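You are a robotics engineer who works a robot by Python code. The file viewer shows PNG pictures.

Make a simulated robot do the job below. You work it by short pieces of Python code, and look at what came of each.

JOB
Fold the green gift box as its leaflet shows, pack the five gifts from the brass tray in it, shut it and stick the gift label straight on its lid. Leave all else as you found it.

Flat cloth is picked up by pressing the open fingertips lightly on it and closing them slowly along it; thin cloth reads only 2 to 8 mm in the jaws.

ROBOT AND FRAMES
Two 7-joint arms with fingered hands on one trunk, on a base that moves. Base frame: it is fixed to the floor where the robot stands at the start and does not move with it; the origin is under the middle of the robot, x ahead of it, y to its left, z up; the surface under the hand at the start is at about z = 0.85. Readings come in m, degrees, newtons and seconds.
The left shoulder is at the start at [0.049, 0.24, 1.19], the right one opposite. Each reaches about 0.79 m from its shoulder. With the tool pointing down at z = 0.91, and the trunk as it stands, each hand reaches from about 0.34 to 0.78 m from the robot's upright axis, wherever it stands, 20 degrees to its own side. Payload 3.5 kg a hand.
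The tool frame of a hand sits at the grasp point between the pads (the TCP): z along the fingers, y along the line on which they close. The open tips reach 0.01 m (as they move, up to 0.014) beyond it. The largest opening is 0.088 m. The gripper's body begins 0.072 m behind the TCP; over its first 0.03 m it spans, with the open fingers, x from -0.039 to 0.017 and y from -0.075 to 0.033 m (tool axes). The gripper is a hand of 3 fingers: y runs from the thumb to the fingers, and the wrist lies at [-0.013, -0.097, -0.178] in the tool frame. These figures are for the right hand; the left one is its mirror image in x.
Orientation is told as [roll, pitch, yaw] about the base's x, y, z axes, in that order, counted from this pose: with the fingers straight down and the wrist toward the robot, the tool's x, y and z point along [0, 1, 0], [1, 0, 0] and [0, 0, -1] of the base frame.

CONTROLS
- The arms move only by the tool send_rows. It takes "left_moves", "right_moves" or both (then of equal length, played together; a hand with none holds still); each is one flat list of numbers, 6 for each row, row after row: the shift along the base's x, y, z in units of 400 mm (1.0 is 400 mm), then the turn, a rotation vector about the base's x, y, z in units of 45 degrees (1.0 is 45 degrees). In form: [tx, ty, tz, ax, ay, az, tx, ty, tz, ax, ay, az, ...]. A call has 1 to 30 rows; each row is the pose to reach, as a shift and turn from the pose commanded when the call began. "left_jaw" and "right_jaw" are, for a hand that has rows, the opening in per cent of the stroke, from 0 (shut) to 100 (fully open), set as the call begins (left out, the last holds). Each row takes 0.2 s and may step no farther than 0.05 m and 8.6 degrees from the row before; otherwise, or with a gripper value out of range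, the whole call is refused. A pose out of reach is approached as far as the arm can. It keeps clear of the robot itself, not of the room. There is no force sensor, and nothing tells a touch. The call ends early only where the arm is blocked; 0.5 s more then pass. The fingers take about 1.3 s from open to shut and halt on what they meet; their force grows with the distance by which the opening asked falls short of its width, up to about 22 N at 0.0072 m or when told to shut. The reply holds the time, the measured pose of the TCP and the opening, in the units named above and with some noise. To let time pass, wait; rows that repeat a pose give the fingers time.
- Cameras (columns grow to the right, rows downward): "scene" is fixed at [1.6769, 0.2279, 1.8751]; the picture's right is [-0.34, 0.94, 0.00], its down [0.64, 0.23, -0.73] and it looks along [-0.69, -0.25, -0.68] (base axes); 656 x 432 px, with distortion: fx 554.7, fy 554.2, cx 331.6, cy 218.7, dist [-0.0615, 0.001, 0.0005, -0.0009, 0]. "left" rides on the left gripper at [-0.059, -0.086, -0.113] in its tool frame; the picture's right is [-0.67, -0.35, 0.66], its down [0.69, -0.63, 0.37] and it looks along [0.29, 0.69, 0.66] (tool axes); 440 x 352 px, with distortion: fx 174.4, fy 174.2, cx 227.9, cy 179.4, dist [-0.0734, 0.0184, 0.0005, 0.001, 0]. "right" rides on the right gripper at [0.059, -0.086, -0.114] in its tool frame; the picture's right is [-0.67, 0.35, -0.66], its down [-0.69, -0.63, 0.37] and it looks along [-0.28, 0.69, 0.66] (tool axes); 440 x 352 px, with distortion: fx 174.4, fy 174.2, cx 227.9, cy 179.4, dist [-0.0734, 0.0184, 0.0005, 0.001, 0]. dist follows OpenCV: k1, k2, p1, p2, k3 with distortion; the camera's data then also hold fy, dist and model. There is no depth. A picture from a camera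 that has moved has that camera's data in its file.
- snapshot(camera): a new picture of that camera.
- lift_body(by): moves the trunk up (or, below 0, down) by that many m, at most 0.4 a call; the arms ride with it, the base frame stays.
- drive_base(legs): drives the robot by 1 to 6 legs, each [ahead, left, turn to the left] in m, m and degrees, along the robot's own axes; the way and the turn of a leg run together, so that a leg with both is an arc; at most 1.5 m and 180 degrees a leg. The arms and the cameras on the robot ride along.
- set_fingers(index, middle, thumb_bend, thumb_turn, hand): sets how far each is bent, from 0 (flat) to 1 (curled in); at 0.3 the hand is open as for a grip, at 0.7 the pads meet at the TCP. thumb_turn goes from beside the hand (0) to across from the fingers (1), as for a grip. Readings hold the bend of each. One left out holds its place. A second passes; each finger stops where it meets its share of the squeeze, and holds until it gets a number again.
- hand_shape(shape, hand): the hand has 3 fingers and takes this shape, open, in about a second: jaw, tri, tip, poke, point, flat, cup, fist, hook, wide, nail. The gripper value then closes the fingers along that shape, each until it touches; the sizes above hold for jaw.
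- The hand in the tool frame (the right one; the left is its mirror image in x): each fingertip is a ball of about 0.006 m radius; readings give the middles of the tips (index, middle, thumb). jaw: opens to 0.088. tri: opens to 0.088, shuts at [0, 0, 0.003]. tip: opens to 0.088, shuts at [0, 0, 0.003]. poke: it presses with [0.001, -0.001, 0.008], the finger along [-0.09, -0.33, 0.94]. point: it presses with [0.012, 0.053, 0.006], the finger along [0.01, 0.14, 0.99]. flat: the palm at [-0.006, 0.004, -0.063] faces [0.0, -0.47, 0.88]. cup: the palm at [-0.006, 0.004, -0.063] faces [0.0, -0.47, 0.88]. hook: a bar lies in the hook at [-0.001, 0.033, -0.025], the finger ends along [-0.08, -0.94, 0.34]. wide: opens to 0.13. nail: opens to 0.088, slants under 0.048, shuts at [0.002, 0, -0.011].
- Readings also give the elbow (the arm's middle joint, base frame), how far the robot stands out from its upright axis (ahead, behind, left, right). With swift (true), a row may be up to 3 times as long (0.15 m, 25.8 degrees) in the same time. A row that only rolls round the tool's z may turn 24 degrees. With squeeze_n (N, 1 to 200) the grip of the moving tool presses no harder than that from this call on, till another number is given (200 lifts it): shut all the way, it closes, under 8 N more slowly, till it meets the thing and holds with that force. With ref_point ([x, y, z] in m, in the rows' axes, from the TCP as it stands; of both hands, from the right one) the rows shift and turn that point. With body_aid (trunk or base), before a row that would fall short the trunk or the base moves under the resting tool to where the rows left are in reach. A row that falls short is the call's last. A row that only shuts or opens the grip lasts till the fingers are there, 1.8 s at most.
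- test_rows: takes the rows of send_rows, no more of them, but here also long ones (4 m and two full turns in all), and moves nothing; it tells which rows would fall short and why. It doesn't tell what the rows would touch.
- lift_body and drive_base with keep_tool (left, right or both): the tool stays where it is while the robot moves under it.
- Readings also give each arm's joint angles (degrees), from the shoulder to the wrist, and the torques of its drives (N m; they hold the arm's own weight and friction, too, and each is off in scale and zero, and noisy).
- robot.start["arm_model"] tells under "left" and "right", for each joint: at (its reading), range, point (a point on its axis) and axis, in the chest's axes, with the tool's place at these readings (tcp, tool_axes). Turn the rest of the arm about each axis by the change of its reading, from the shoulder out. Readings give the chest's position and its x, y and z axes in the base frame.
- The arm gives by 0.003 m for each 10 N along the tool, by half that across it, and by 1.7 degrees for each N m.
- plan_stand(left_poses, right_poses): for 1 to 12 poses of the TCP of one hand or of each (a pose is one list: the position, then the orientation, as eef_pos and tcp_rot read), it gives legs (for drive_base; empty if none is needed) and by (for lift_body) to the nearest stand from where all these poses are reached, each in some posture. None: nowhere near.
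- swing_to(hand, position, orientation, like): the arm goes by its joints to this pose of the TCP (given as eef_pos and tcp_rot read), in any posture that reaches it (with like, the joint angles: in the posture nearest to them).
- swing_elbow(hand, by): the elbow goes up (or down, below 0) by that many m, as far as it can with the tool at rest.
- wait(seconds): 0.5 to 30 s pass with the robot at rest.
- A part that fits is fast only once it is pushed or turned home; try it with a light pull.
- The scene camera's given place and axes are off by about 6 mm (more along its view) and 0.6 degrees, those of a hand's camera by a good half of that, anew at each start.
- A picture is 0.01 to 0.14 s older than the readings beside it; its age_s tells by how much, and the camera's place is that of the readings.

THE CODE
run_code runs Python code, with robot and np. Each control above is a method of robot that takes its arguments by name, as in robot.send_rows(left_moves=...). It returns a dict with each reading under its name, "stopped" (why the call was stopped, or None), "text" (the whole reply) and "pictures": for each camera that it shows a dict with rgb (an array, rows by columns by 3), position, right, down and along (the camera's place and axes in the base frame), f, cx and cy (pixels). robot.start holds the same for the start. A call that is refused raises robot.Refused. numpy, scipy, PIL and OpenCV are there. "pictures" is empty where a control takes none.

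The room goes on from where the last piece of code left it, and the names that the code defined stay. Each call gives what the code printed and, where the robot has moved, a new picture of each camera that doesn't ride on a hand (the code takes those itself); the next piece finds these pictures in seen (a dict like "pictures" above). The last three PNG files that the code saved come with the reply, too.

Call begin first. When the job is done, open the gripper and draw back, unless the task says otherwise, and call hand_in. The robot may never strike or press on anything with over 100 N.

Request:
begin()

```text
The code runs in /workdir/runs/start0.
t: 0.0
left_eef_pos: [0.4602, 0.1858, 0.9729]
left_tcp_rot: [-0.1, 0.1, 0.1]
left_width: 0.0877
left_shape: jaw
left_bend: [0.3, 0.3, 0.3, 0.97]
left_fingertips: [[-0.0044, 0.0489, 0.0021], [0.0085, 0.0506, 0.0024], [-0.0004, -0.0502, 0.0015]]
left_joint angles: [30.3, -10.3, 7.2, 126.4, 43.3, -143.4, 50.1]
left_joint torques: [10.97, -0.99, -1.3, 3.84, 0.03, 0.22, -0.05]
left_elbow: [0.1837, 0.1735, 0.9261]
right_eef_pos: [0.5276, -0.1925, 1.0702]
right_tcp_rot: [-0.1, 0.1, 0.0]
right_width: 0.0879
right_shape: jaw
right_bend: [0.3, 0.3, 0.3, 0.97]
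right_fingertips: [[0.0054, 0.0493, 0.002], [-0.0081, 0.0507, 0.0038], [0.0002, -0.0499, 0.0004]]
right_joint angles: [99.6, 71.1, -86.2, 113.5, 89.8, -77.3, 93.9]
right_joint torques: [11.0, 2.47, 5.0, -1.28, -0.14, 0.02, 0.07]
right_elbow: [0.2617, -0.4392, 1.2912]
trunk travel left (down, up): [-0.267, 0.187]
robot x, y, heading: [-0.0029, -0.0005, 0.1]
stands out: [0.591, 0.23, 0.309, 0.511]
chest position: [0.0011, -0.0009, 1.1921]
chest axes: [[0.9953, 0.0001, -0.0968], [0.0, 1.0, 0.0007], [0.0968, -0.0007, 0.9953]]
at 0 s; pictures: scene
```

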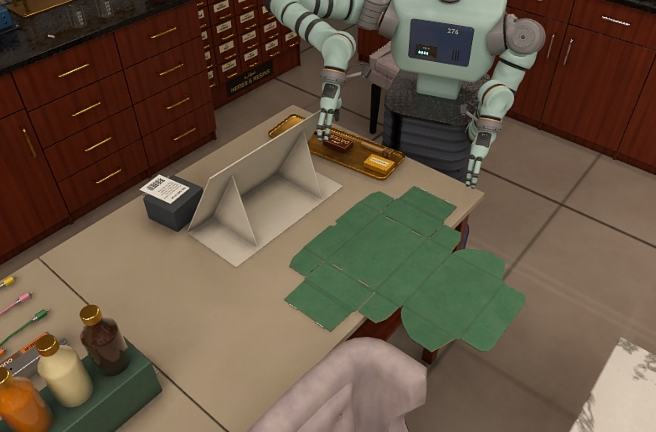

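```python
from PIL import Image
import cv2, os
print(os.getcwd())
print(robot.start.keys())
print(robot.start['arm_model'])
def save(img,name,s=1):
    im=Image.fromarray(img)
    if s!=1: im=im.resize((int(im.width*s),int(im.height*s)),Image.LANCZOS)
    im.save(name)
for c in ['scene','left','right']:
    r=robot.snapshot(camera=c)
    p=r['pictures'][c]
    print({k:v for k,v in p.items() if k!='rgb'})
    save(p['rgb'],c+'.png',2.5)
```

```text
/workdir/runs/start0
dict_keys(['stopped', 'text', 't', 'left_eef_pos', 'left_tcp_rot', 'left_width', 'left_shape', 'left_bend', 'left_fingertips', 'left_joint angles', 'left_joint torques', 'left_elbow', 'right_eef_pos', 'right_tcp_rot', 'right_width', 'right_shape', 'right_bend', 'right_fingertips', 'right_joint angles', 'right_joint torques', 'right_elbow', 'trunk travel left (down, up)', 'robot x, y, heading', 'stands out', 'chest position', 'chest axes', 'pictures', 'arm_model'])
{'left': {'at': [30.27, -10.34, 7.19, 126.4, 43.28, -143.44, 50.05], 'range': [[-66.0, 170.0], [-23.0, 147.0], [-147.0, 147.0], [2.0, 144.0], [-164.0, 164.0], [-164.0, 164.0], [-172.0, 172.0]], 'point': [[0.0367, 0.1739, 0.0008], [0.0467, 0.2405, 0.0034], [0.0873, 0.221, -0.0749], [0.2076, 0.1747, -0.2442], [0.274, 0.1789, -0.175], [0.3606, 0.1997, -0.0023], [0.3978, 0.1996, -0.0427]], 'axis': [[0.0007, -0.9556, -0.2948], [0.8623, -0.1487, 0.484], [-0.4493, 0.2159, 0.8669], [-0.1237, -0.976, 0.179], [-0.4455, -0.1066, -0.8889], [-0.8272, -0.556, -0.0814], [-0.6774, 0.0005, 0.7356]], 'slides': [False, False, False, False, False, False, False], 'tcp': [0.4745, 0.1869, -0.1697], 'tool_axes': [[0.0, 1.0, -0.0006], [0.9952, 0.0001, 0.0983], [0.0983, -0.0006, -0.9952]]}, 'right': {'at': [99.6, 71.08, -86.2, 113.5, 89.76, -77.28, 93.87], 'range': [[-66.0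, 170.0], [-23.0, 147.0], [-147.0, 147.0], [2.0, 144.0], [-164.0, 164.0], [-164.0, 164.0], [-172.0, 172.0]], 'point': [[0.0367, -0.1721, 0.0011], [0.0562, -0.2327, 0.0234], [0.1086, -0.2997, 0.0536], [0.2536, -0.4383, 0.1247], [0.3226, -0.3717, 0.1232], [0.4173, -0.2034, 0.1006], [0.4546, -0.2035, 0.0601]], 'axis': [[-0.0009, -0.9551, 0.2962], [0.1693, -0.2921, -0.9413], [0.5802, -0.7425, 0.3347], [-0.2217, 0.2515, 0.9421], [0.4874, 0.8654, -0.1163], [0.9743, 0.0585, 0.2175], [0.6776, -0.0006, -0.7354]], 'slides': [False, False, False, False, False, False, False], 'tcp': [0.5312, -0.1909, -0.0669], 'tool_axes': [[0.0001, 1.0, -0.0007], [0.9951, 0.0, 0.0986], [0.0985, -0.0007, -0.9951]]}}
{'position': array([1.6769, 0.2279, 1.8751]), 'right': array([-0.338 ,  0.9411,  0.    ]), 'down': array([ 0.6425,  0.2308, -0.7307]), 'along': array([-0.6877, -0.247 , -0.6827]), 'f': 554.7, 'cx': 331.6, 'cy': 218.7, 'fy': 554.2, 'dist': array([-0.0615,  0.001 ,  0.0005, -0.0009,  0.    ]), 'model': 'radial', 'age_s': 0.023}
{'position': array([0.3741, 0.1267, 1.0872]), 'right': array([-0.3494, -0.6687, -0.6564]), 'down': array([-0.6296,  0.6863, -0.364 ]), 'along': array([ 0.6939,  0.2861, -0.6608]), 'f': 174.4, 'cx': 227.9, 'cy': 179.4, 'fy': 174.2, 'dist': array([-0.0734,  0.0184,  0.0005,  0.001 ,  0.    ]), 'model': 'radial', 'age_s': 0.039}
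{'position': array([ 0.4405, -0.1339,  1.1851]), 'right': array([ 0.3485, -0.6702,  0.6552]), 'down': array([-0.6295, -0.6853, -0.3661]), 'along': array([ 0.6944, -0.2849, -0.6608]), 'f': 174.4, 'cx': 227.9, 'cy': 179.4, 'fy': 174.2, 'dist': array([-0.0734,  0.0184,  0.0005,  0.001 ,  0.    ]), 'model': 'radial', 'age_s': 0.024}
at 0 s; pictures: scene.png, left.png, right.png
```

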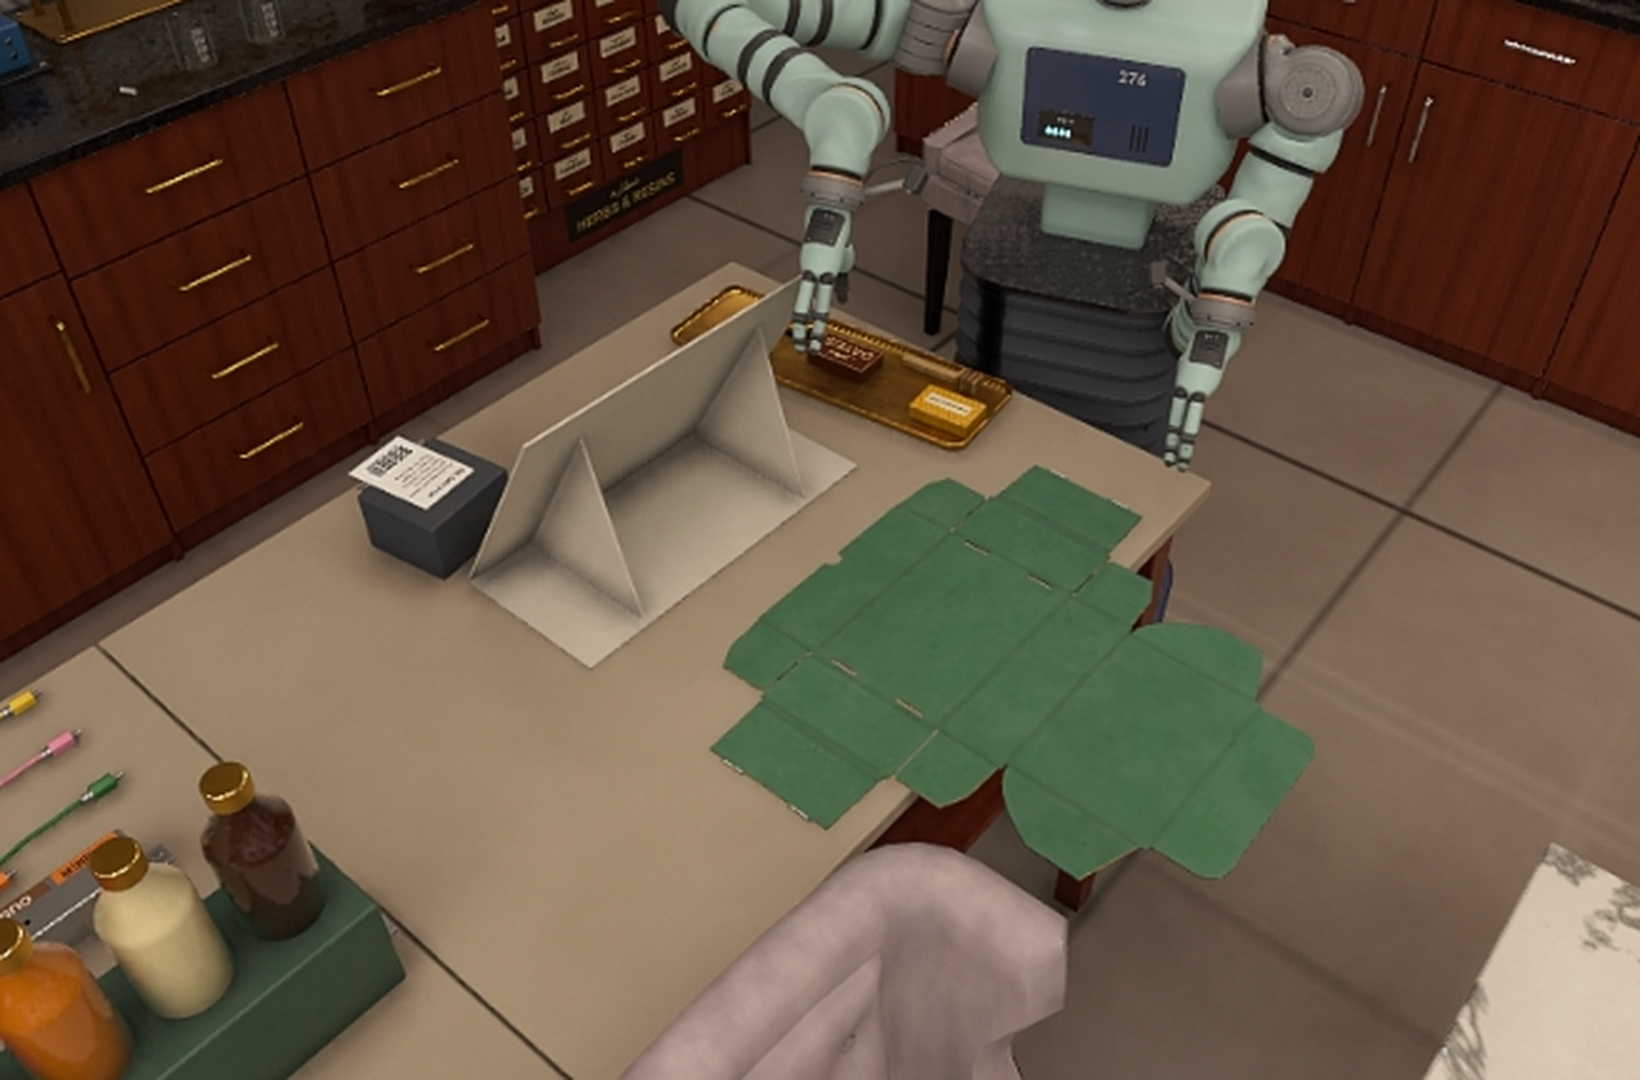

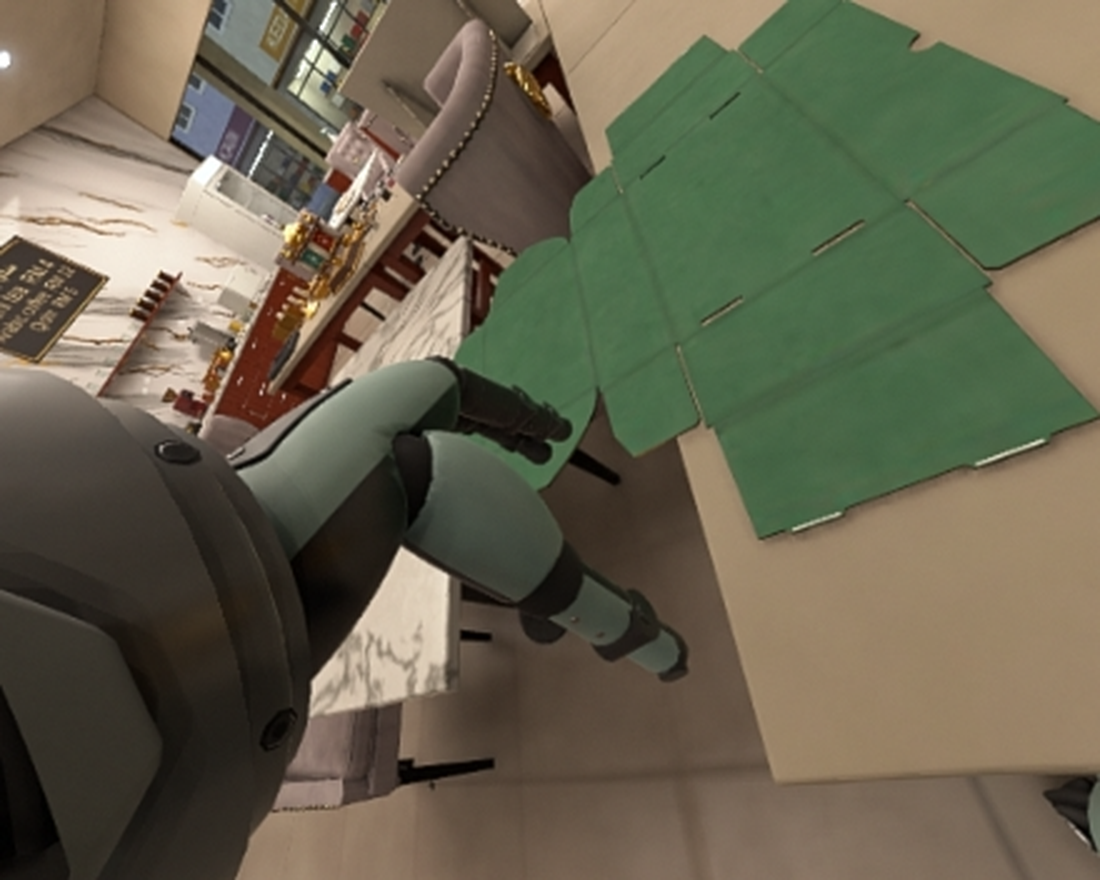

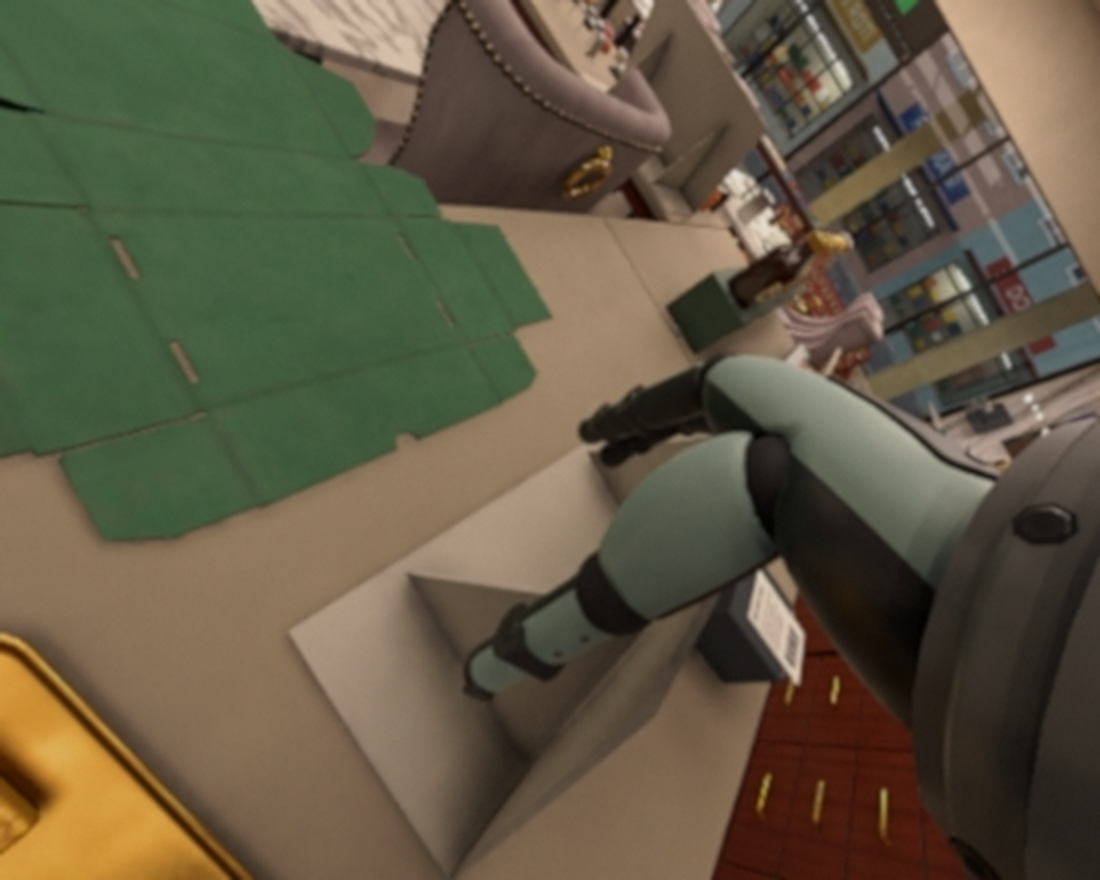

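```python
from scipy.spatial.transform import Rotation as Rot
from PIL import ImageDraw
def proj(p,P):
    P=np.asarray(P,float); sh=P.shape[:-1]; Q=P.reshape(-1,3)-p['position']
    z=Q@p['along']; x=Q@p['right']/z; y=Q@p['down']/z
    k1,k2,p1,p2,k3=p['dist']; r2=x*x+y*y
    f=1+k1*r2+k2*r2**2+k3*r2**3
    xd=x*f+2*p1*x*y+p2*(r2+2*x*x); yd=y*f+p1*(r2+2*y*y)+2*p2*x*y
    u=p['f']*xd+p['cx']; v=p['fy']*yd+p['cy']
    bad=(z<=0.005)|(r2>4.5)
    u[bad]=-1e4; v[bad]=-1e4
    return np.stack([u,v],-1).reshape(sh+(2,))
def ray(p,uv):
    K=np.array([[p['f'],0,p['cx']],[0,p['fy'],p['cy']],[0,0,1]])
    n=cv2.undistortPointsIter(np.array([[uv]],float),K,np.array(p['dist'],float),None,None,(3,50,1e-9))[0,0]
    d=n[0]*p['right']+n[1]*p['down']+p['along']
    return d/np.linalg.norm(d)
def onz(p,uv,z):
    d=ray(p,uv); t=(z-p['position'][2])/d[2]; return p['position']+t*d
def tri(obs):
    A=np.zeros((3,3));b=np.zeros(3)
    for p,uv in obs:
        d=ray(p,uv);M=np.eye(3)-np.outer(d,d);A+=M;b+=M@p['position']
    X=np.linalg.solve(A,b)
    return X,[float(np.linalg.norm(proj(p,X)-uv)) for p,uv in obs]
def topdown(p,xr,yr,z,res=0.001,grid=0.05,name=None):
    # up = +x, left = +y
    xs=np.arange(xr[1],xr[0],-res); ys=np.arange(yr[1],yr[0],-res)
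    X,Y=np.meshgrid(xs,ys,indexing='ij')
    uv=proj(p,np.stack([X,Y,np.full_like(X,z)],-1)).astype(np.float32)
    im=cv2.remap(p['rgb'],uv[...,0],uv[...,1],cv2.INTER_CUBIC)
    I=Image.fromarray(im); d=ImageDraw.Draw(I,'RGBA')
    if grid:
        for x in np.arange(np.ceil(xr[0]/grid)*grid,xr[1],grid):
            r=(xr[1]-x)/res; d.line([(0,r),(I.width,r)],fill=(255,255,0,60)); d.text((2,r),'%.2f'%x,fill=(255,255,0,255))
        for y in np.arange(np.ceil(yr[0]/grid)*grid,yr[1],grid):
            c=(yr[1]-y)/res; d.line([(c,0),(c,I.height)],fill=(255,255,0,60)); d.text((c+2,2),'%.2f'%y,fill=(255,255,0,255))
    if name: I.save(name)
    return I
def snap(c): return robot.snapshot(camera=c)['pictures'][c]
S0=snap('scene');L0=snap('left');R0=snap('right')
topdown(S0,(0.25,1.3),(-0.7,0.55),0.85,name='a.png')
topdown(L0,(0.25,1.3),(-0.7,0.55),0.85,name='b.png')
topdown(R0,(0.25,1.3),(-0.7,0.55),0.85,name='c.png')
```

```text
at 0 s; pictures: a.png, b.png, c.png
```

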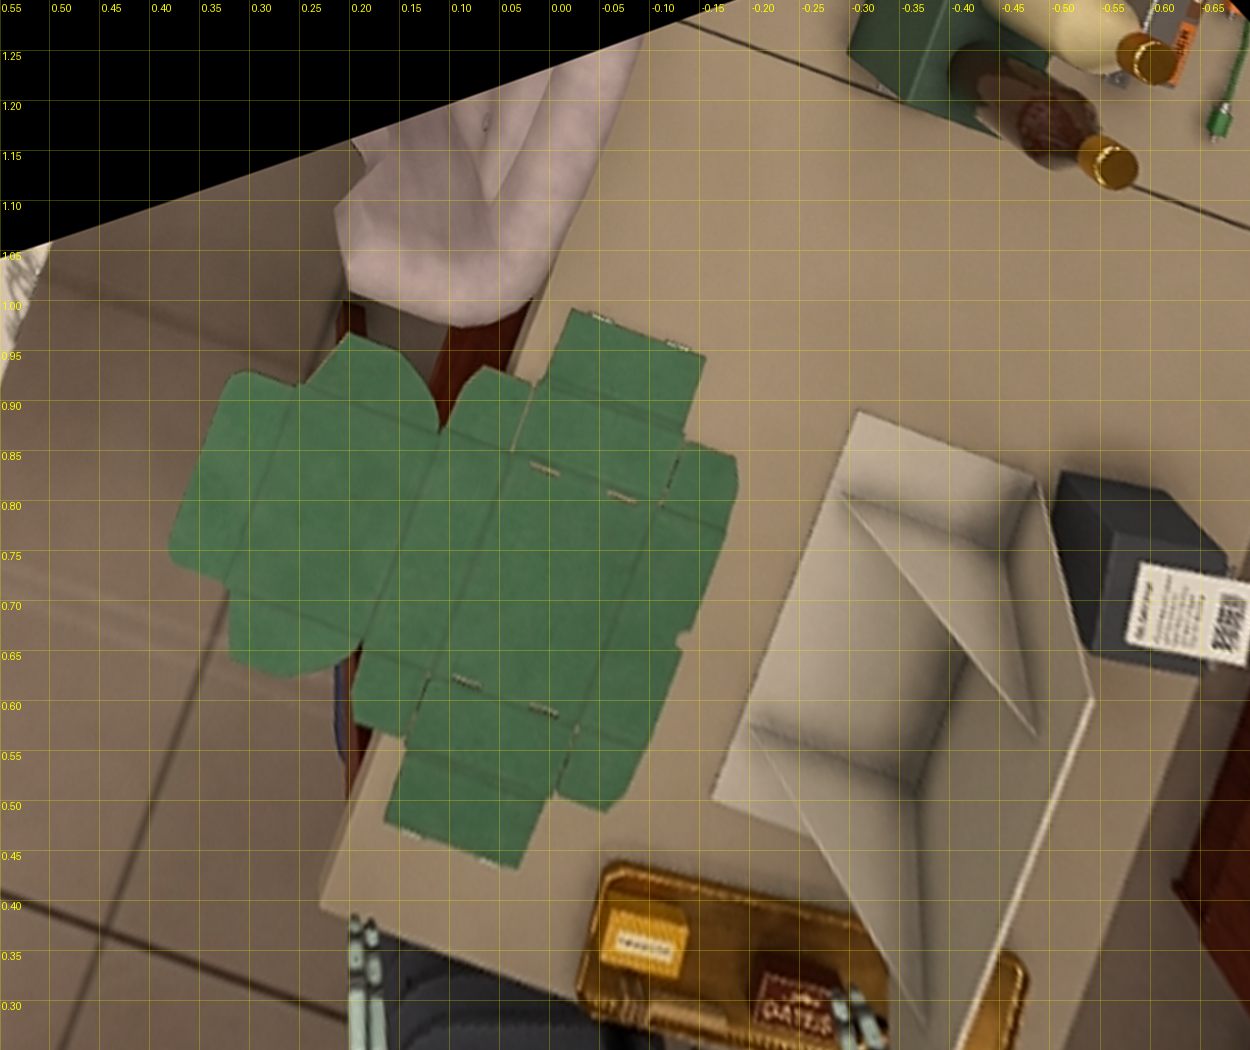

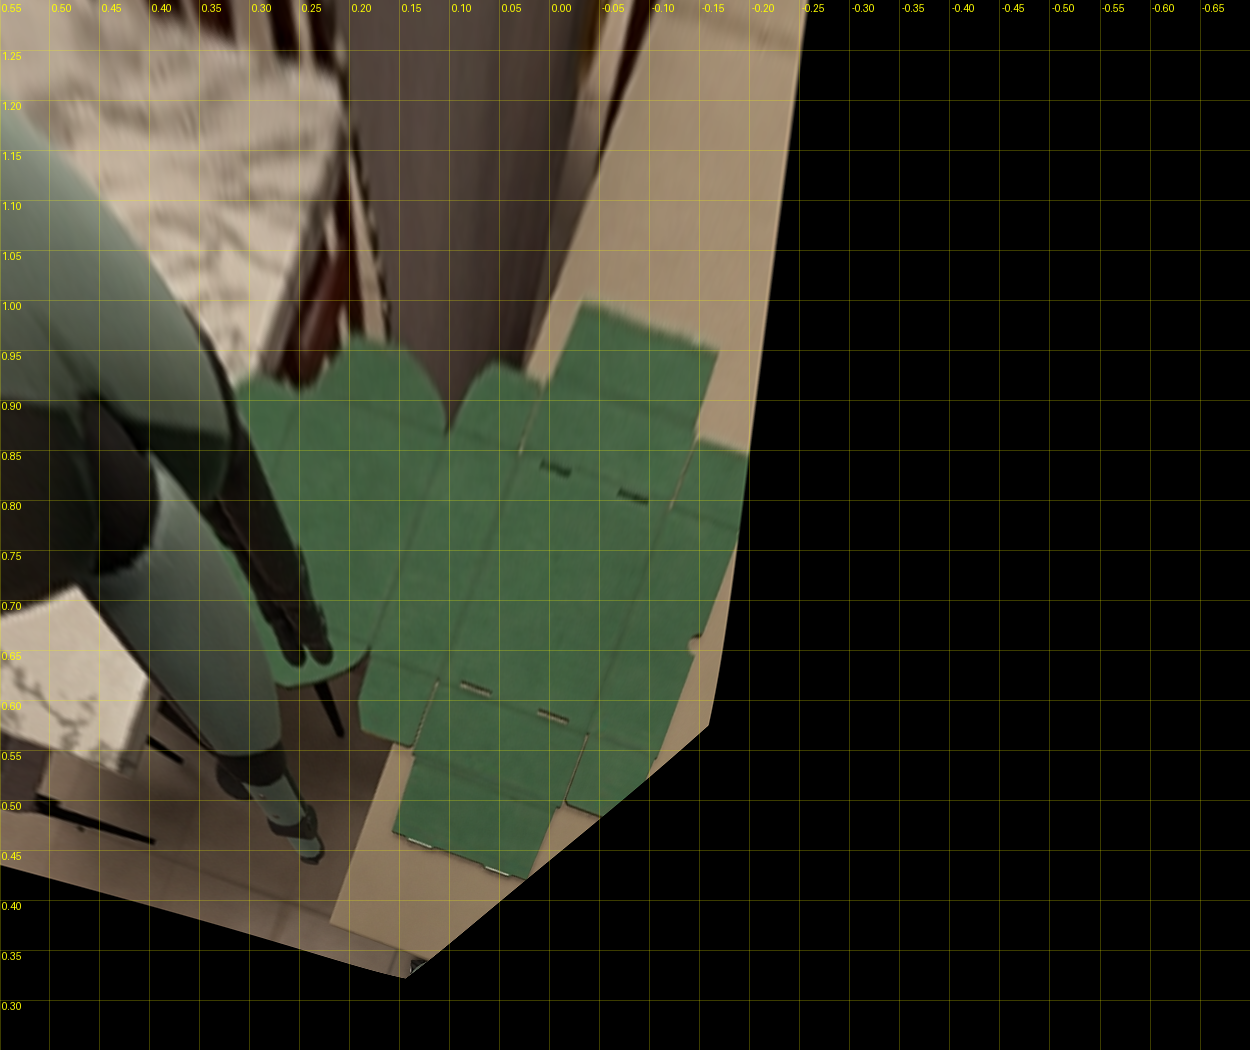

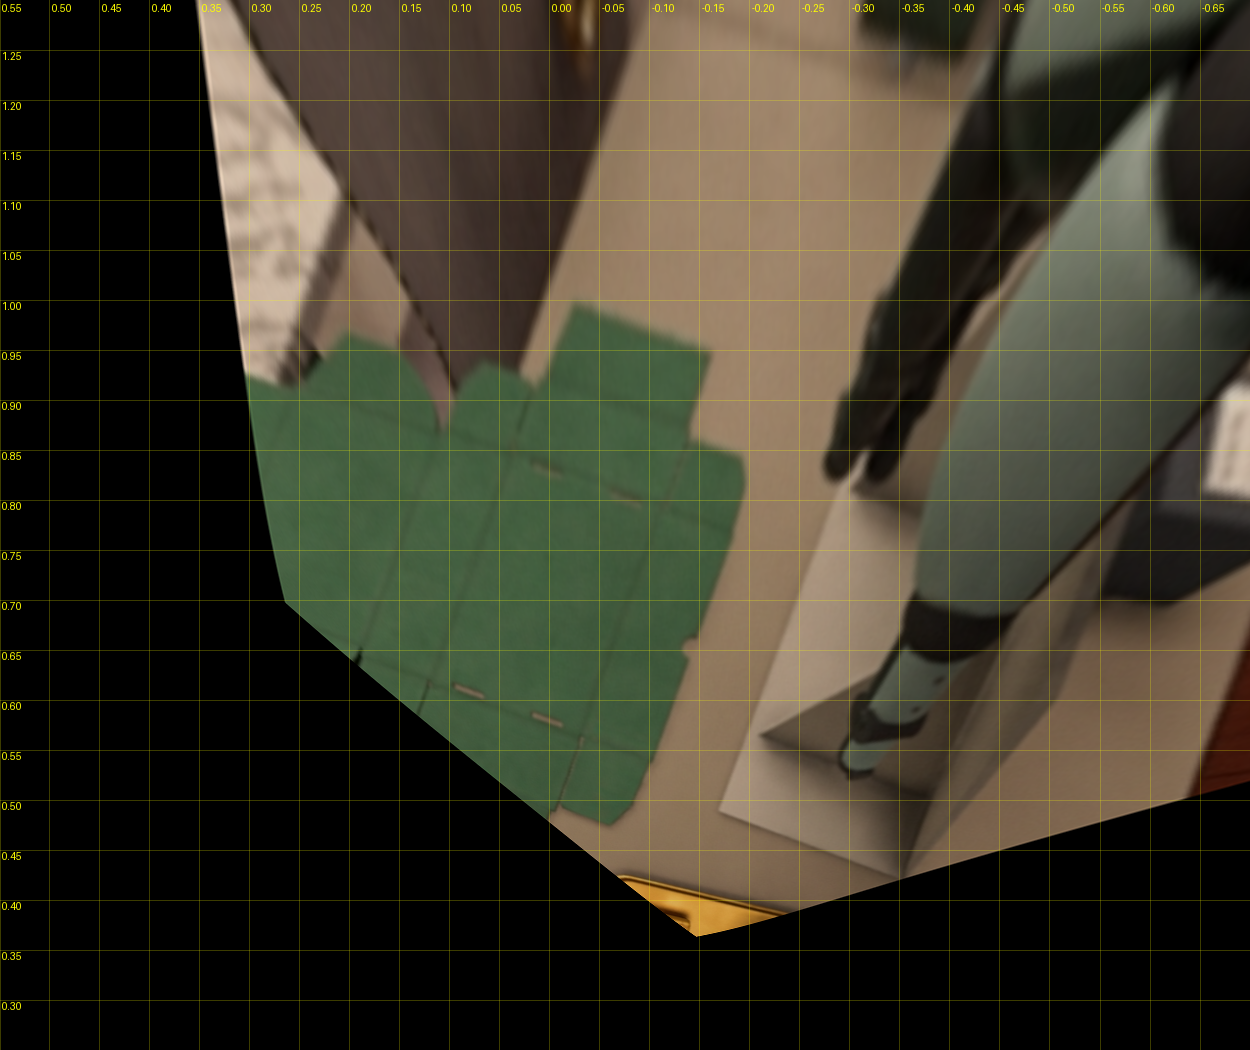

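```python
A=onz(S0,(471/2.5,578/2.5),0.85);B=onz(S0,(591/2.5,667/2.5),0.85);C=onz(S0,(857/2.5,467/2.5),0.85)
print(A,B,C)
def onplane(p,uv,P0,n):
    d=ray(p,uv);t=((P0-p['position'])@n)/(d@n);return p['position']+t*d
n=(C-B)/np.linalg.norm(C-B)
print(onplane(S0,(525/2.5,444/2.5),B,n),onplane(S0,(803/2.5,279/2.5),C,n))
R0m=np.array([[0,1,0],[1,0,0],[0,0,-1.]]).T
def rpy2R(r): return Rot.from_euler('xyz',r,degrees=True).as_matrix()@R0m
def R2rpy(R): return Rot.from_matrix(R@R0m.T).as_euler('xyz',degrees=True)
print(robot.start['text'][:200])
import inspect
print([m for m in dir(robot) if not m.startswith('_')])
```

```text
[ 0.81834174 -0.48398092  0.85      ] [ 0.88875094 -0.30609586  0.85      ] [ 0.50634911 -0.15818295  0.85      ]
[ 0.87407264 -0.34404393  1.11219372] [ 0.47759149 -0.23253053  1.06976412]
t: 0.0
left_eef_pos: [0.4602, 0.1858, 0.9729]
left_tcp_rot: [-0.1, 0.1, 0.1]
left_width: 0.0877
left_shape: jaw
left_bend: [0.3, 0.3, 0.3, 0.97]
left_fingertips: [[-0.0044, 0.0489, 0.0021], [0.0085, 0
['Refused', 'start']
at 0 s; pictures: none, as the robot has not moved
```

```python
for z in [1.03,1.06,1.09,1.12]:
    a=onz(S0,(525/2.5,444/2.5),z);b=onz(S0,(803/2.5,279/2.5),z);print(z,a,b,np.linalg.norm(a-b))
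print(np.linalg.norm(B-C))
ST={'r':robot.start}
CMD={}
def upd(r):
    if 'left_eef_pos' in r: ST['r']=r
    return r
def meas(h):
    r=ST['r']; return np.array(r[h+'_eef_pos']),rpy2R(r[h+'_tcp_rot'])
def sync(h=None):
    for k in ([h] if h else ['left','right']): CMD[k]=meas(k)
sync()
def interp(p0,Ra,p1,Rb,n):
    rv=Rot.from_matrix(Rb@Ra.T).as_rotvec()
    return [(p0+(p1-p0)*i/n,Rot.from_rotvec(rv*i/n).as_matrix()@Ra) for i in range(1,n+1)]
def nsteps(p0,Ra,p1,Rb,dl,da):
    ang=np.degrees(np.linalg.norm(Rot.from_matrix(Rb@Ra.T).as_rotvec()))
    return max(1,int(np.ceil(max(np.linalg.norm(p1-p0)/dl,ang/da)-1e-6)))
def path(h,wps,dl=0.04,da=7.5):
    p,R=CMD[h];out=[]
    for w in wps:
        q=np.array(w[0],float) if w[0] is not None else p
        S=R if w[1] is None else (np.array(w[1]) if np.ndim(w[1])==2 else rpy2R(w[1]))
        out+=interp(p,R,q,S,nsteps(p,R,q,S,dl,da));p,R=q,S
    return out
def rows(h,poses):
    p,R=CMD[h];o=[]
    for q,S in poses:
        o+=list((q-p)/0.4)+list(np.degrees(Rot.from_matrix(S@R.T).as_rotvec())/45)
    return [float(x) for x in o]
def show(h=None):
    r=ST['r']
    for k in ([h] if h else ['left','right']):
        print(k,r[k+'_eef_pos'],r[k+'_tcp_rot'],'w',r[k+'_width'],'err',np.round((meas(k)[0]-CMD[k][0])*1000,1),'q',r[k+'_joint angles'],'elb',r[k+'_elbow'])
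def play(L=None,R=None,lj=None,rj=None,quiet=False,**kw):
    n=max(len(L or []),len(R or []))
    if L: L=L+[L[-1]]*(n-len(L))
    if R: R=R+[R[-1]]*(n-len(R))
    i=0
    while i<n:
        m=min(30,n-i)
        # keep turn per call under 170 deg
        for P,h in ((L,'left'),(R,'right')):
            if P:
                for j in range(m):
                    if np.degrees(np.linalg.norm(Rot.from_matrix(P[i+j][1]@CMD[h][1].T).as_rotvec()))>165: m=max(1,j);break
        a=dict(kw)
        if L:
            a['left_moves']=rows('left',L[i:i+m])
            if lj is not None:a['left_jaw']=lj
        if R:
            a['right_moves']=rows('right',R[i:i+m])
            if rj is not None:a['right_jaw']=rj
        r=upd(robot.send_rows(**a))
        if r['stopped']:
            print('STOPPED',r['stopped']); sync(); show(); return False
        if L: CMD['left']=L[i+m-1]
        if R: CMD['right']=R[i+m-1]
        i+=m
    if not quiet:
        if L: show('left')
        if R: show('right')
    return True
def go(h,*wps,jaw=None,dl=0.04,da=7.5,**kw):
    P=path(h,wps,dl,da)
    return play(L=P,lj=jaw,**kw) if h=='left' else play(R=P,rj=jaw,**kw)
def test(h,*wps):
    P=path(h,wps,0.1,20)
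    r=robot.test_rows(**{h+'_moves':rows(h,P[:30])}); print(r['text']); return r
test('right',([0.52,-0.19,1.22],None),([0.5,-0.55,1.22],[0,0,70]))
```

```text
1.03 [ 0.78757791 -0.40566382  1.03      ] [ 0.41837466 -0.25526466  1.03      ] 0.3986614466745632
1.06 [ 0.81914774 -0.38317309  1.06      ] [ 0.46305074 -0.23811292  1.06      ] 0.3845094606371276
1.09 [ 0.85071757 -0.36068236  1.09      ] [ 0.50772683 -0.22096117  1.09      ] 0.37035747459969176
1.12 [ 0.8822874  -0.33819164  1.12      ] [ 0.55240291 -0.20380943  1.12      ] 0.3562054885622562
0.4100114442393563
right hand would fall short: row 6 (row 6: the arm is stretched; short by 0.028 m and 5.0 degrees; no clear posture reaches the last pose from here; it does with the base 0.071 m ahead and -0.071 to the left; it does with the tool turned by [-10.0, -28.0, 0.0] degrees about the base axes; with body_aid the robot looks for a place from which the rows are in reach)
right fingertips at the last pose, as now bent (base frame): [[0.51, -0.501, 1.22], [0.524, -0.505, 1.219], [0.481, -0.596, 1.221]]
at 0 s; pictures: scene
```

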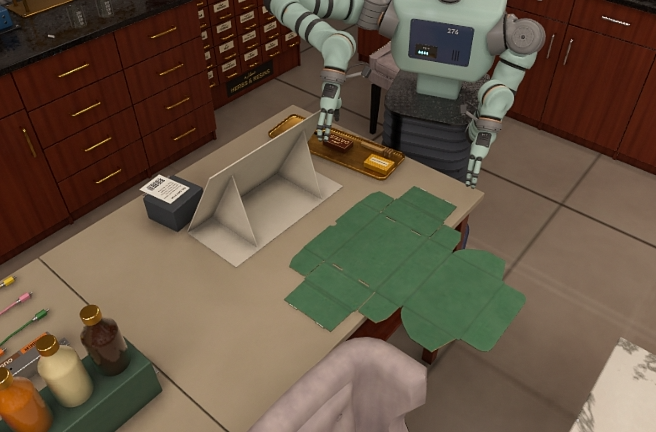

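```python
r=test('right',([0.50,-0.19,1.17],None),([0.40,-0.52,1.15],[0,0,45]),([0.42,-0.55,1.08],[0,0,70]))
for uv in [(215,138),(70,222),(300,65),(505,115),(615,158),(373,133),(429,363)]:
    print(uv,onz(S0,uv,0).round(2))
```

```text
every row is in reach
right fingertips at the last pose, as now bent (base frame): [[0.43, -0.501, 1.08], [0.444, -0.505, 1.079], [0.401, -0.596, 1.081]]
(215, 138) [-0.64 -1.33 -0.  ]
(70, 222) [ 0.25 -1.67  0.  ]
(300, 65) [-1.64 -1.2   0.  ]
(505, 115) [-1.48  0.25  0.  ]
(615, 158) [-1.24  0.91  0.  ]
(373, 133) [-1.   -0.47  0.  ]
(429, 363) [0.43 0.18 0.  ]
at 0 s; pictures: scene
```

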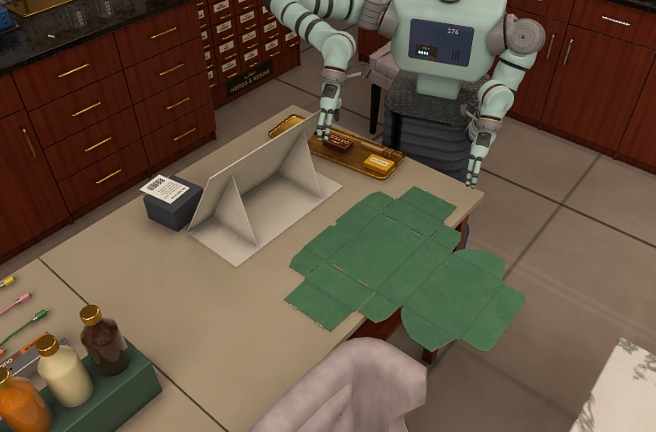

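```python
go('right',([0.50,-0.19,1.17],None),([0.40,-0.52,1.15],[0,0,45]),([0.42,-0.55,1.08],[0,0,70]))
p=snap('right');save(p['rgb'],'a.png',2.5);R1=p
```

```text
right [0.4191, -0.5515, 1.0787] [0.0, 0.0, 70.2] w 0.0873 err [-0.9 -1.5 -1.3] q [35.2, 79.1, 1.5, 60.4, 158.3, -137.1, -25.6] elb [0.1553, -0.5241, 1.1667]
at 5 s; pictures: scene, a.png
```

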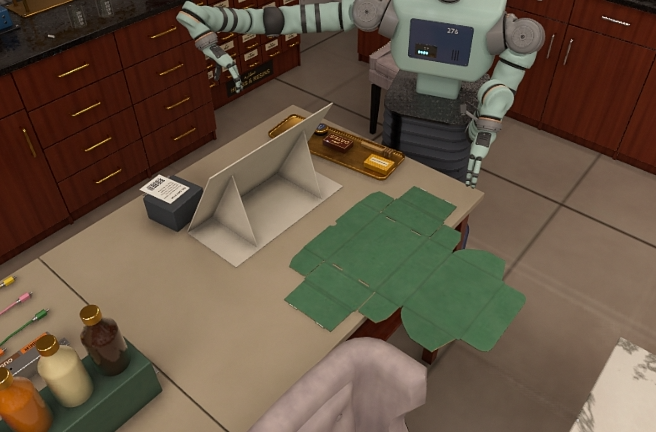

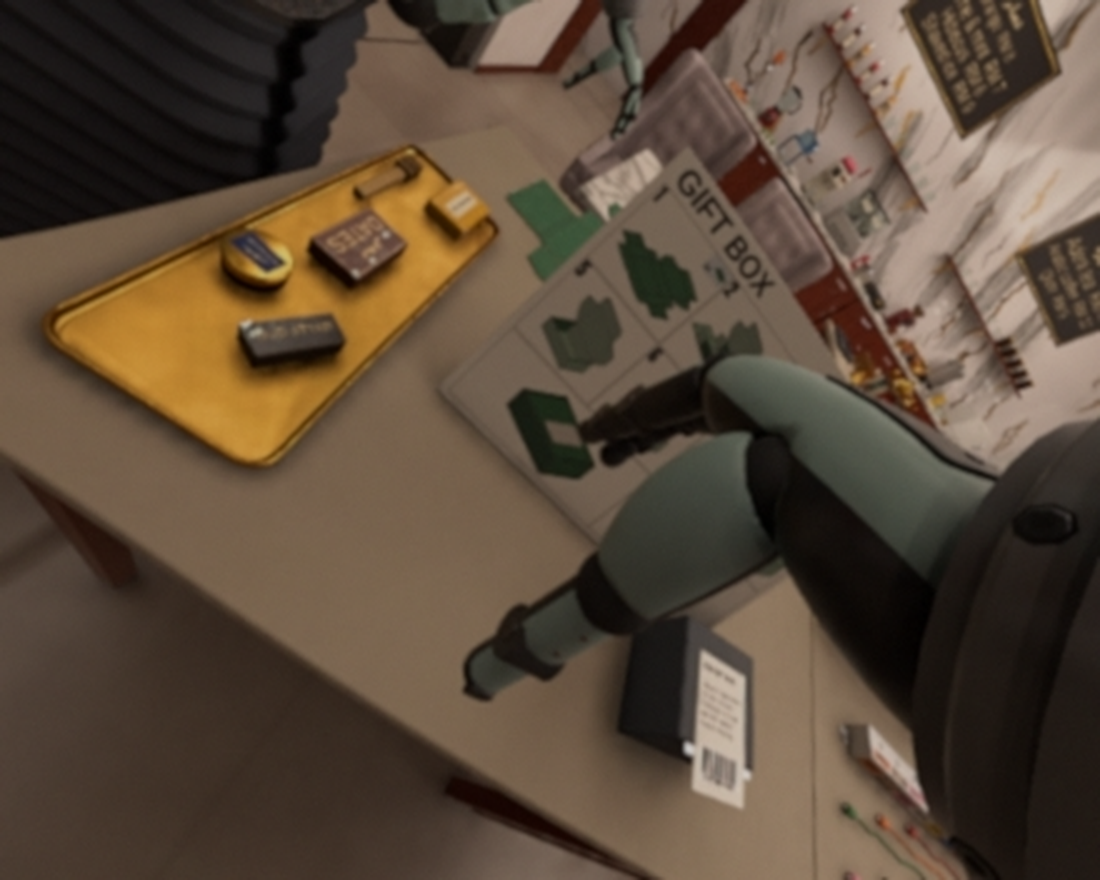

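```python
TH=np.radians(-20.5)
U=np.array([np.cos(TH),np.sin(TH),0]);V=np.array([-np.sin(TH),np.cos(TH),0]);Z=np.array([0,0,1.])
def rect(p,O,ex,ey,w,h,res=0.0004,name=None):
    a=np.arange(0,w,res);b=np.arange(0,h,res)
    Bm,Am=np.meshgrid(b,a,indexing='ij')
    uv=proj(p,O+Am[...,None]*ex+Bm[...,None]*ey).astype(np.float32)
    im=cv2.remap(p['rgb'],uv[...,0],uv[...,1],cv2.INTER_CUBIC)
    if name: Image.fromarray(im).save(name)
    return im
TL,e=tri([(seen['scene'],(333,103)),(R1,(688/2.5,148/2.5))]);print(TL,e)
BL=onz(R1,(442/2.5,388/2.5),0.852);print(BL,np.linalg.norm(TL-BL))
test('right',([0.47,-0.53,1.03],[0,0,25]))
test('right',([0.52,-0.50,1.03],[0,0,35]))
```

```text
[ 0.48291168 -0.19358183  1.11370471] [2.413712116996073, 3.406530018272986]
[ 0.42924016 -0.33682498  0.852     ] 0.3031312996121542
every row is in reach
right fingertips at the last pose, as now bent (base frame): [[0.51, -0.504, 1.03], [0.517, -0.516, 1.029], [0.423, -0.55, 1.031]]
every row is in reach
right fingertips at the last pose, as now bent (base frame): [[0.555, -0.467, 1.03], [0.564, -0.478, 1.029], [0.477, -0.528, 1.031]]
at 5 s; pictures: scene
```

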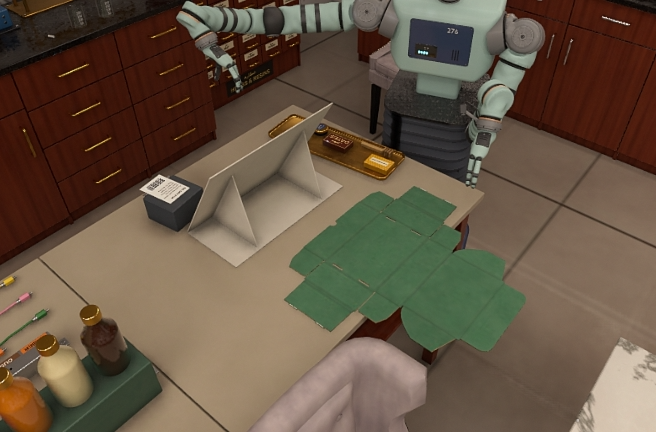

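```python
S1=snap('scene')
d=np.abs(S1['rgb'].astype(int)-S0['rgb'].astype(int)).sum(2)
save(np.clip(d*3,0,255).astype(np.uint8),'a.png',2)
go('right',([0.47,-0.53,1.03],[0,0,25]))
p=snap('right');save(p['rgb'],'b.png',2.5);R2=p
ey=(BL-TL)/np.linalg.norm(BL-TL)
rect(p,TL-0.02*U-0.02*ey,U,ey,0.46,0.34,name='c.png');
```

```text
right [0.4679, -0.5295, 1.0329] [0.2, -0.4, 25.3] w 0.0873 err [-2.1  0.5  2.9] q [18.8, 73.2, 12.0, 81.9, 116.6, -94.5, -1.4] elb [0.1165, -0.527, 1.1193]
at 7 s; pictures: scene, a.png, b.png, c.png
```

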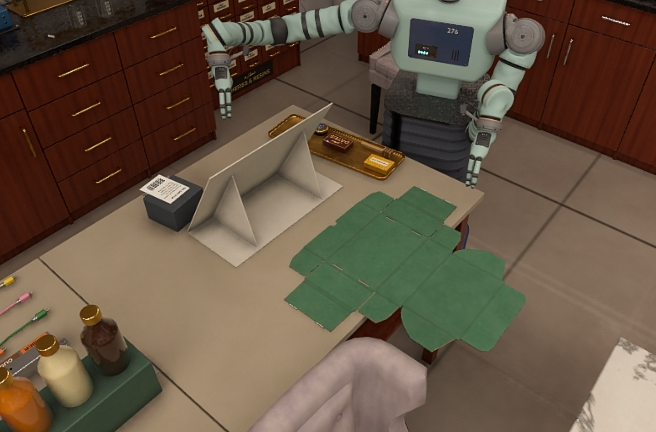

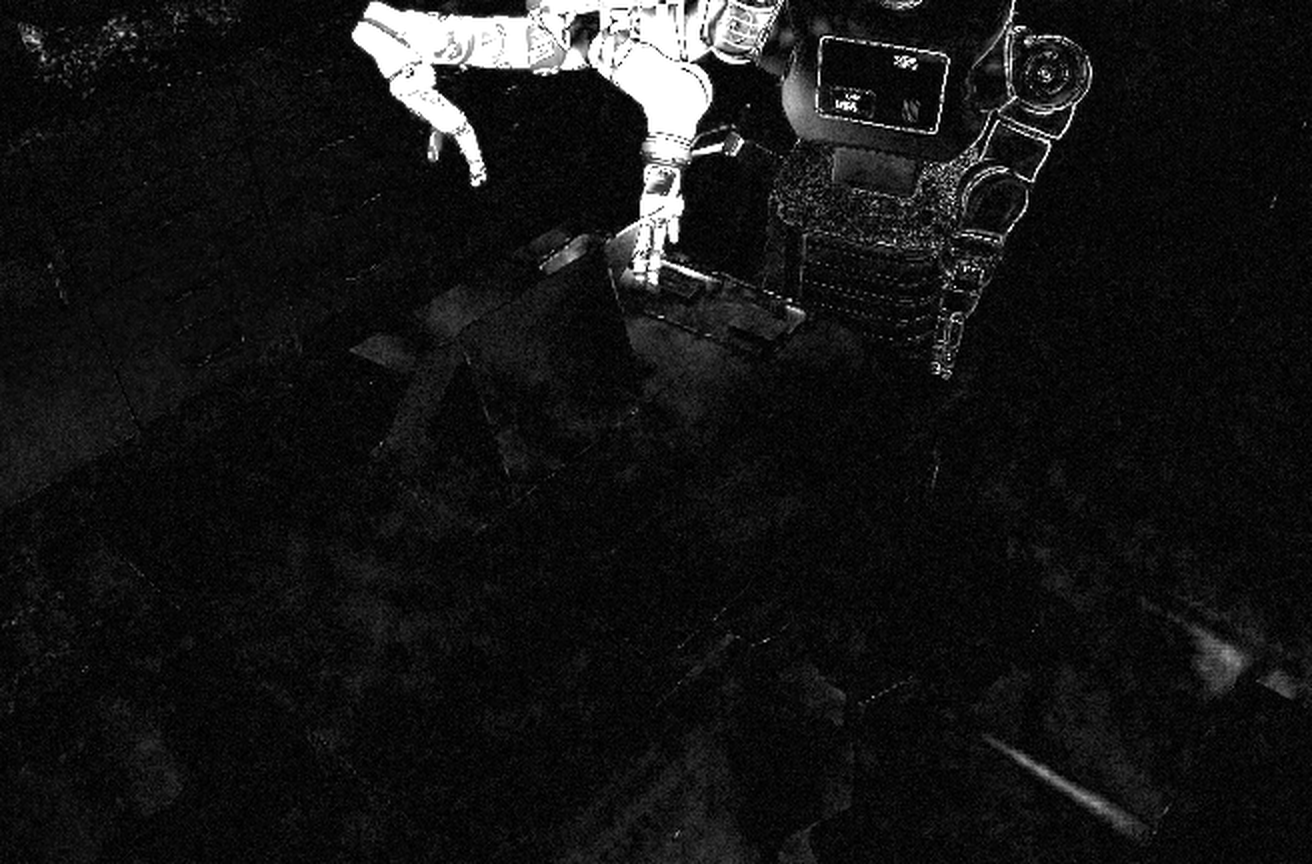

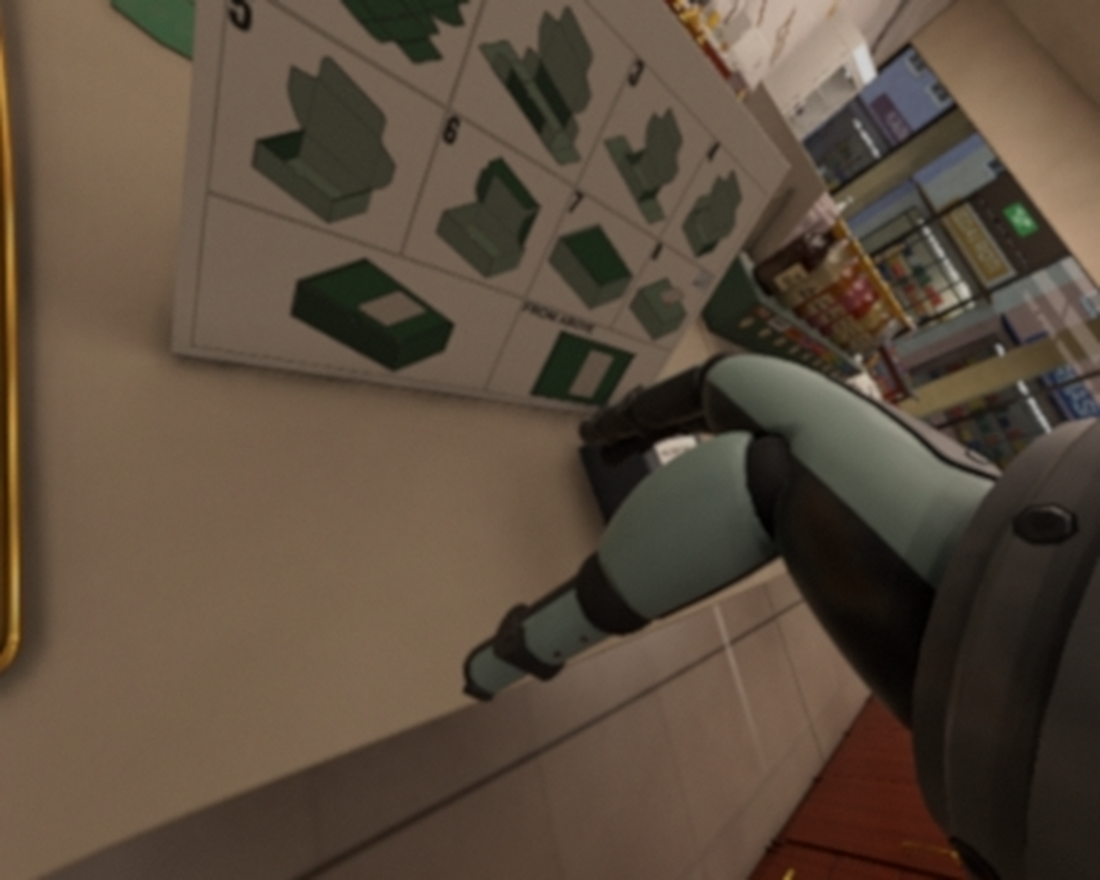

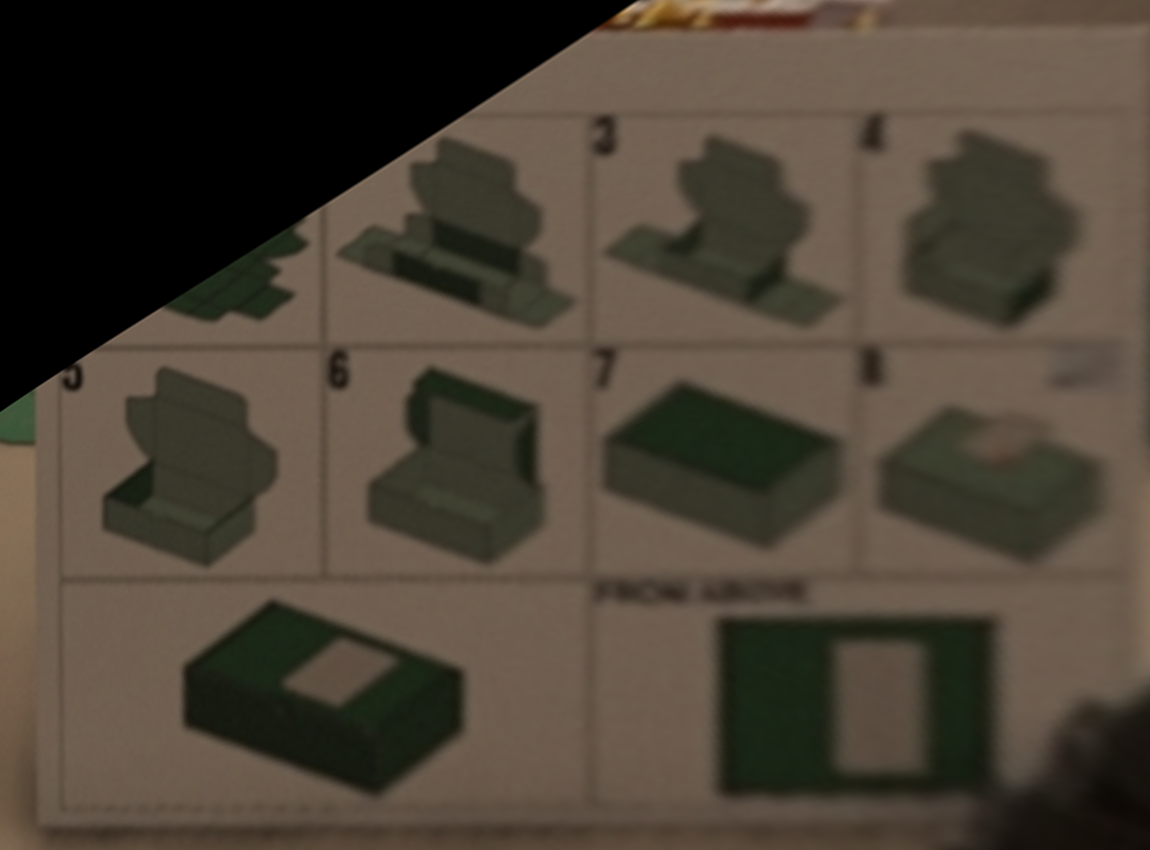

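```python
N=np.cross(U,ey)*-1; 
if N[2]<0:N=-N
print(N,ey)
def lookpose(h,target,cam,yawpref):
    # rotate tool so that the free part of the picture faces target, camera at cam
    s=1 if h=='right' else -1
    dt=np.array([0.3*s,0.8,0.66]);dt/=np.linalg.norm(dt)
    Rb=rpy2R([0,0,yawpref]);d=np.array(target)-np.array(cam);d/=np.linalg.norm(d)
    a=Rb@dt;ax=np.cross(a,d);ang=np.arctan2(np.linalg.norm(ax),a@d)
    R=Rot.from_rotvec(ax/np.linalg.norm(ax)*ang).as_matrix()@Rb
    return np.array(cam)-R@np.array([0.059*s,-0.086,-0.114]),R
t=TL+0.09*U+0.06*ey
q,R=lookpose('right',t,t+0.17*N-0.08*U,30)
print(t,q,R2rpy(R),(q-TL)@N,[(q+R@np.array(x)-TL)@N for x in ([0,0.062,0],[0,-0.057,0],[0,0.04,-0.09])])
r=test('right',(q+0.06*N,R),(q,R))
```

```text
[-0.30234727 -0.8086645   0.50462633] [-0.177057   -0.4725449  -0.86333779]
[ 0.55658876 -0.25345319  1.06190444] [ 0.55208143 -0.37638102  1.05361609] [ -0.71699972 -11.37049217  23.22561367] 0.09658764014417487 [np.float64(0.06648396498190282), np.float64(0.12426359956755406), np.float64(0.1315723782531045)]
every row is in reach
right fingertips at the last pose, as now bent (base frame): [[0.593, -0.352, 1.063], [0.599, -0.364, 1.063], [0.505, -0.395, 1.045]]
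at 7 s; pictures: scene
```

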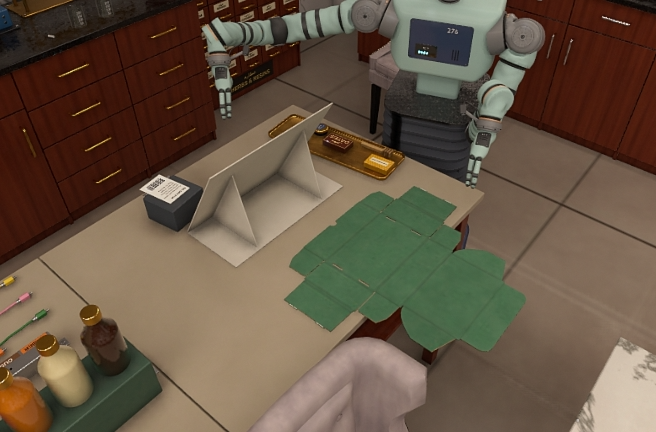

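```python
go('right',(q+0.06*N,R),(q,R));upd(robot.wait(seconds=0.5))
p=snap('right');R3=p
rect(p,TL-0.02*U-0.02*ey,U,ey,0.36,0.26,res=0.0003,name='c.png');
save(p['rgb'],'b.png',2.5)
```

```text
right [0.5499, -0.3757, 1.0548] [-0.7, -11.3, 23.3] w 0.0873 err [-2.2  0.7  1.2] q [32.8, 63.1, -1.2, 97.9, 95.2, -82.2, 19.2] elb [0.1779, -0.4951, 1.0853]
at 9 s; pictures: scene, c.png, b.png
```

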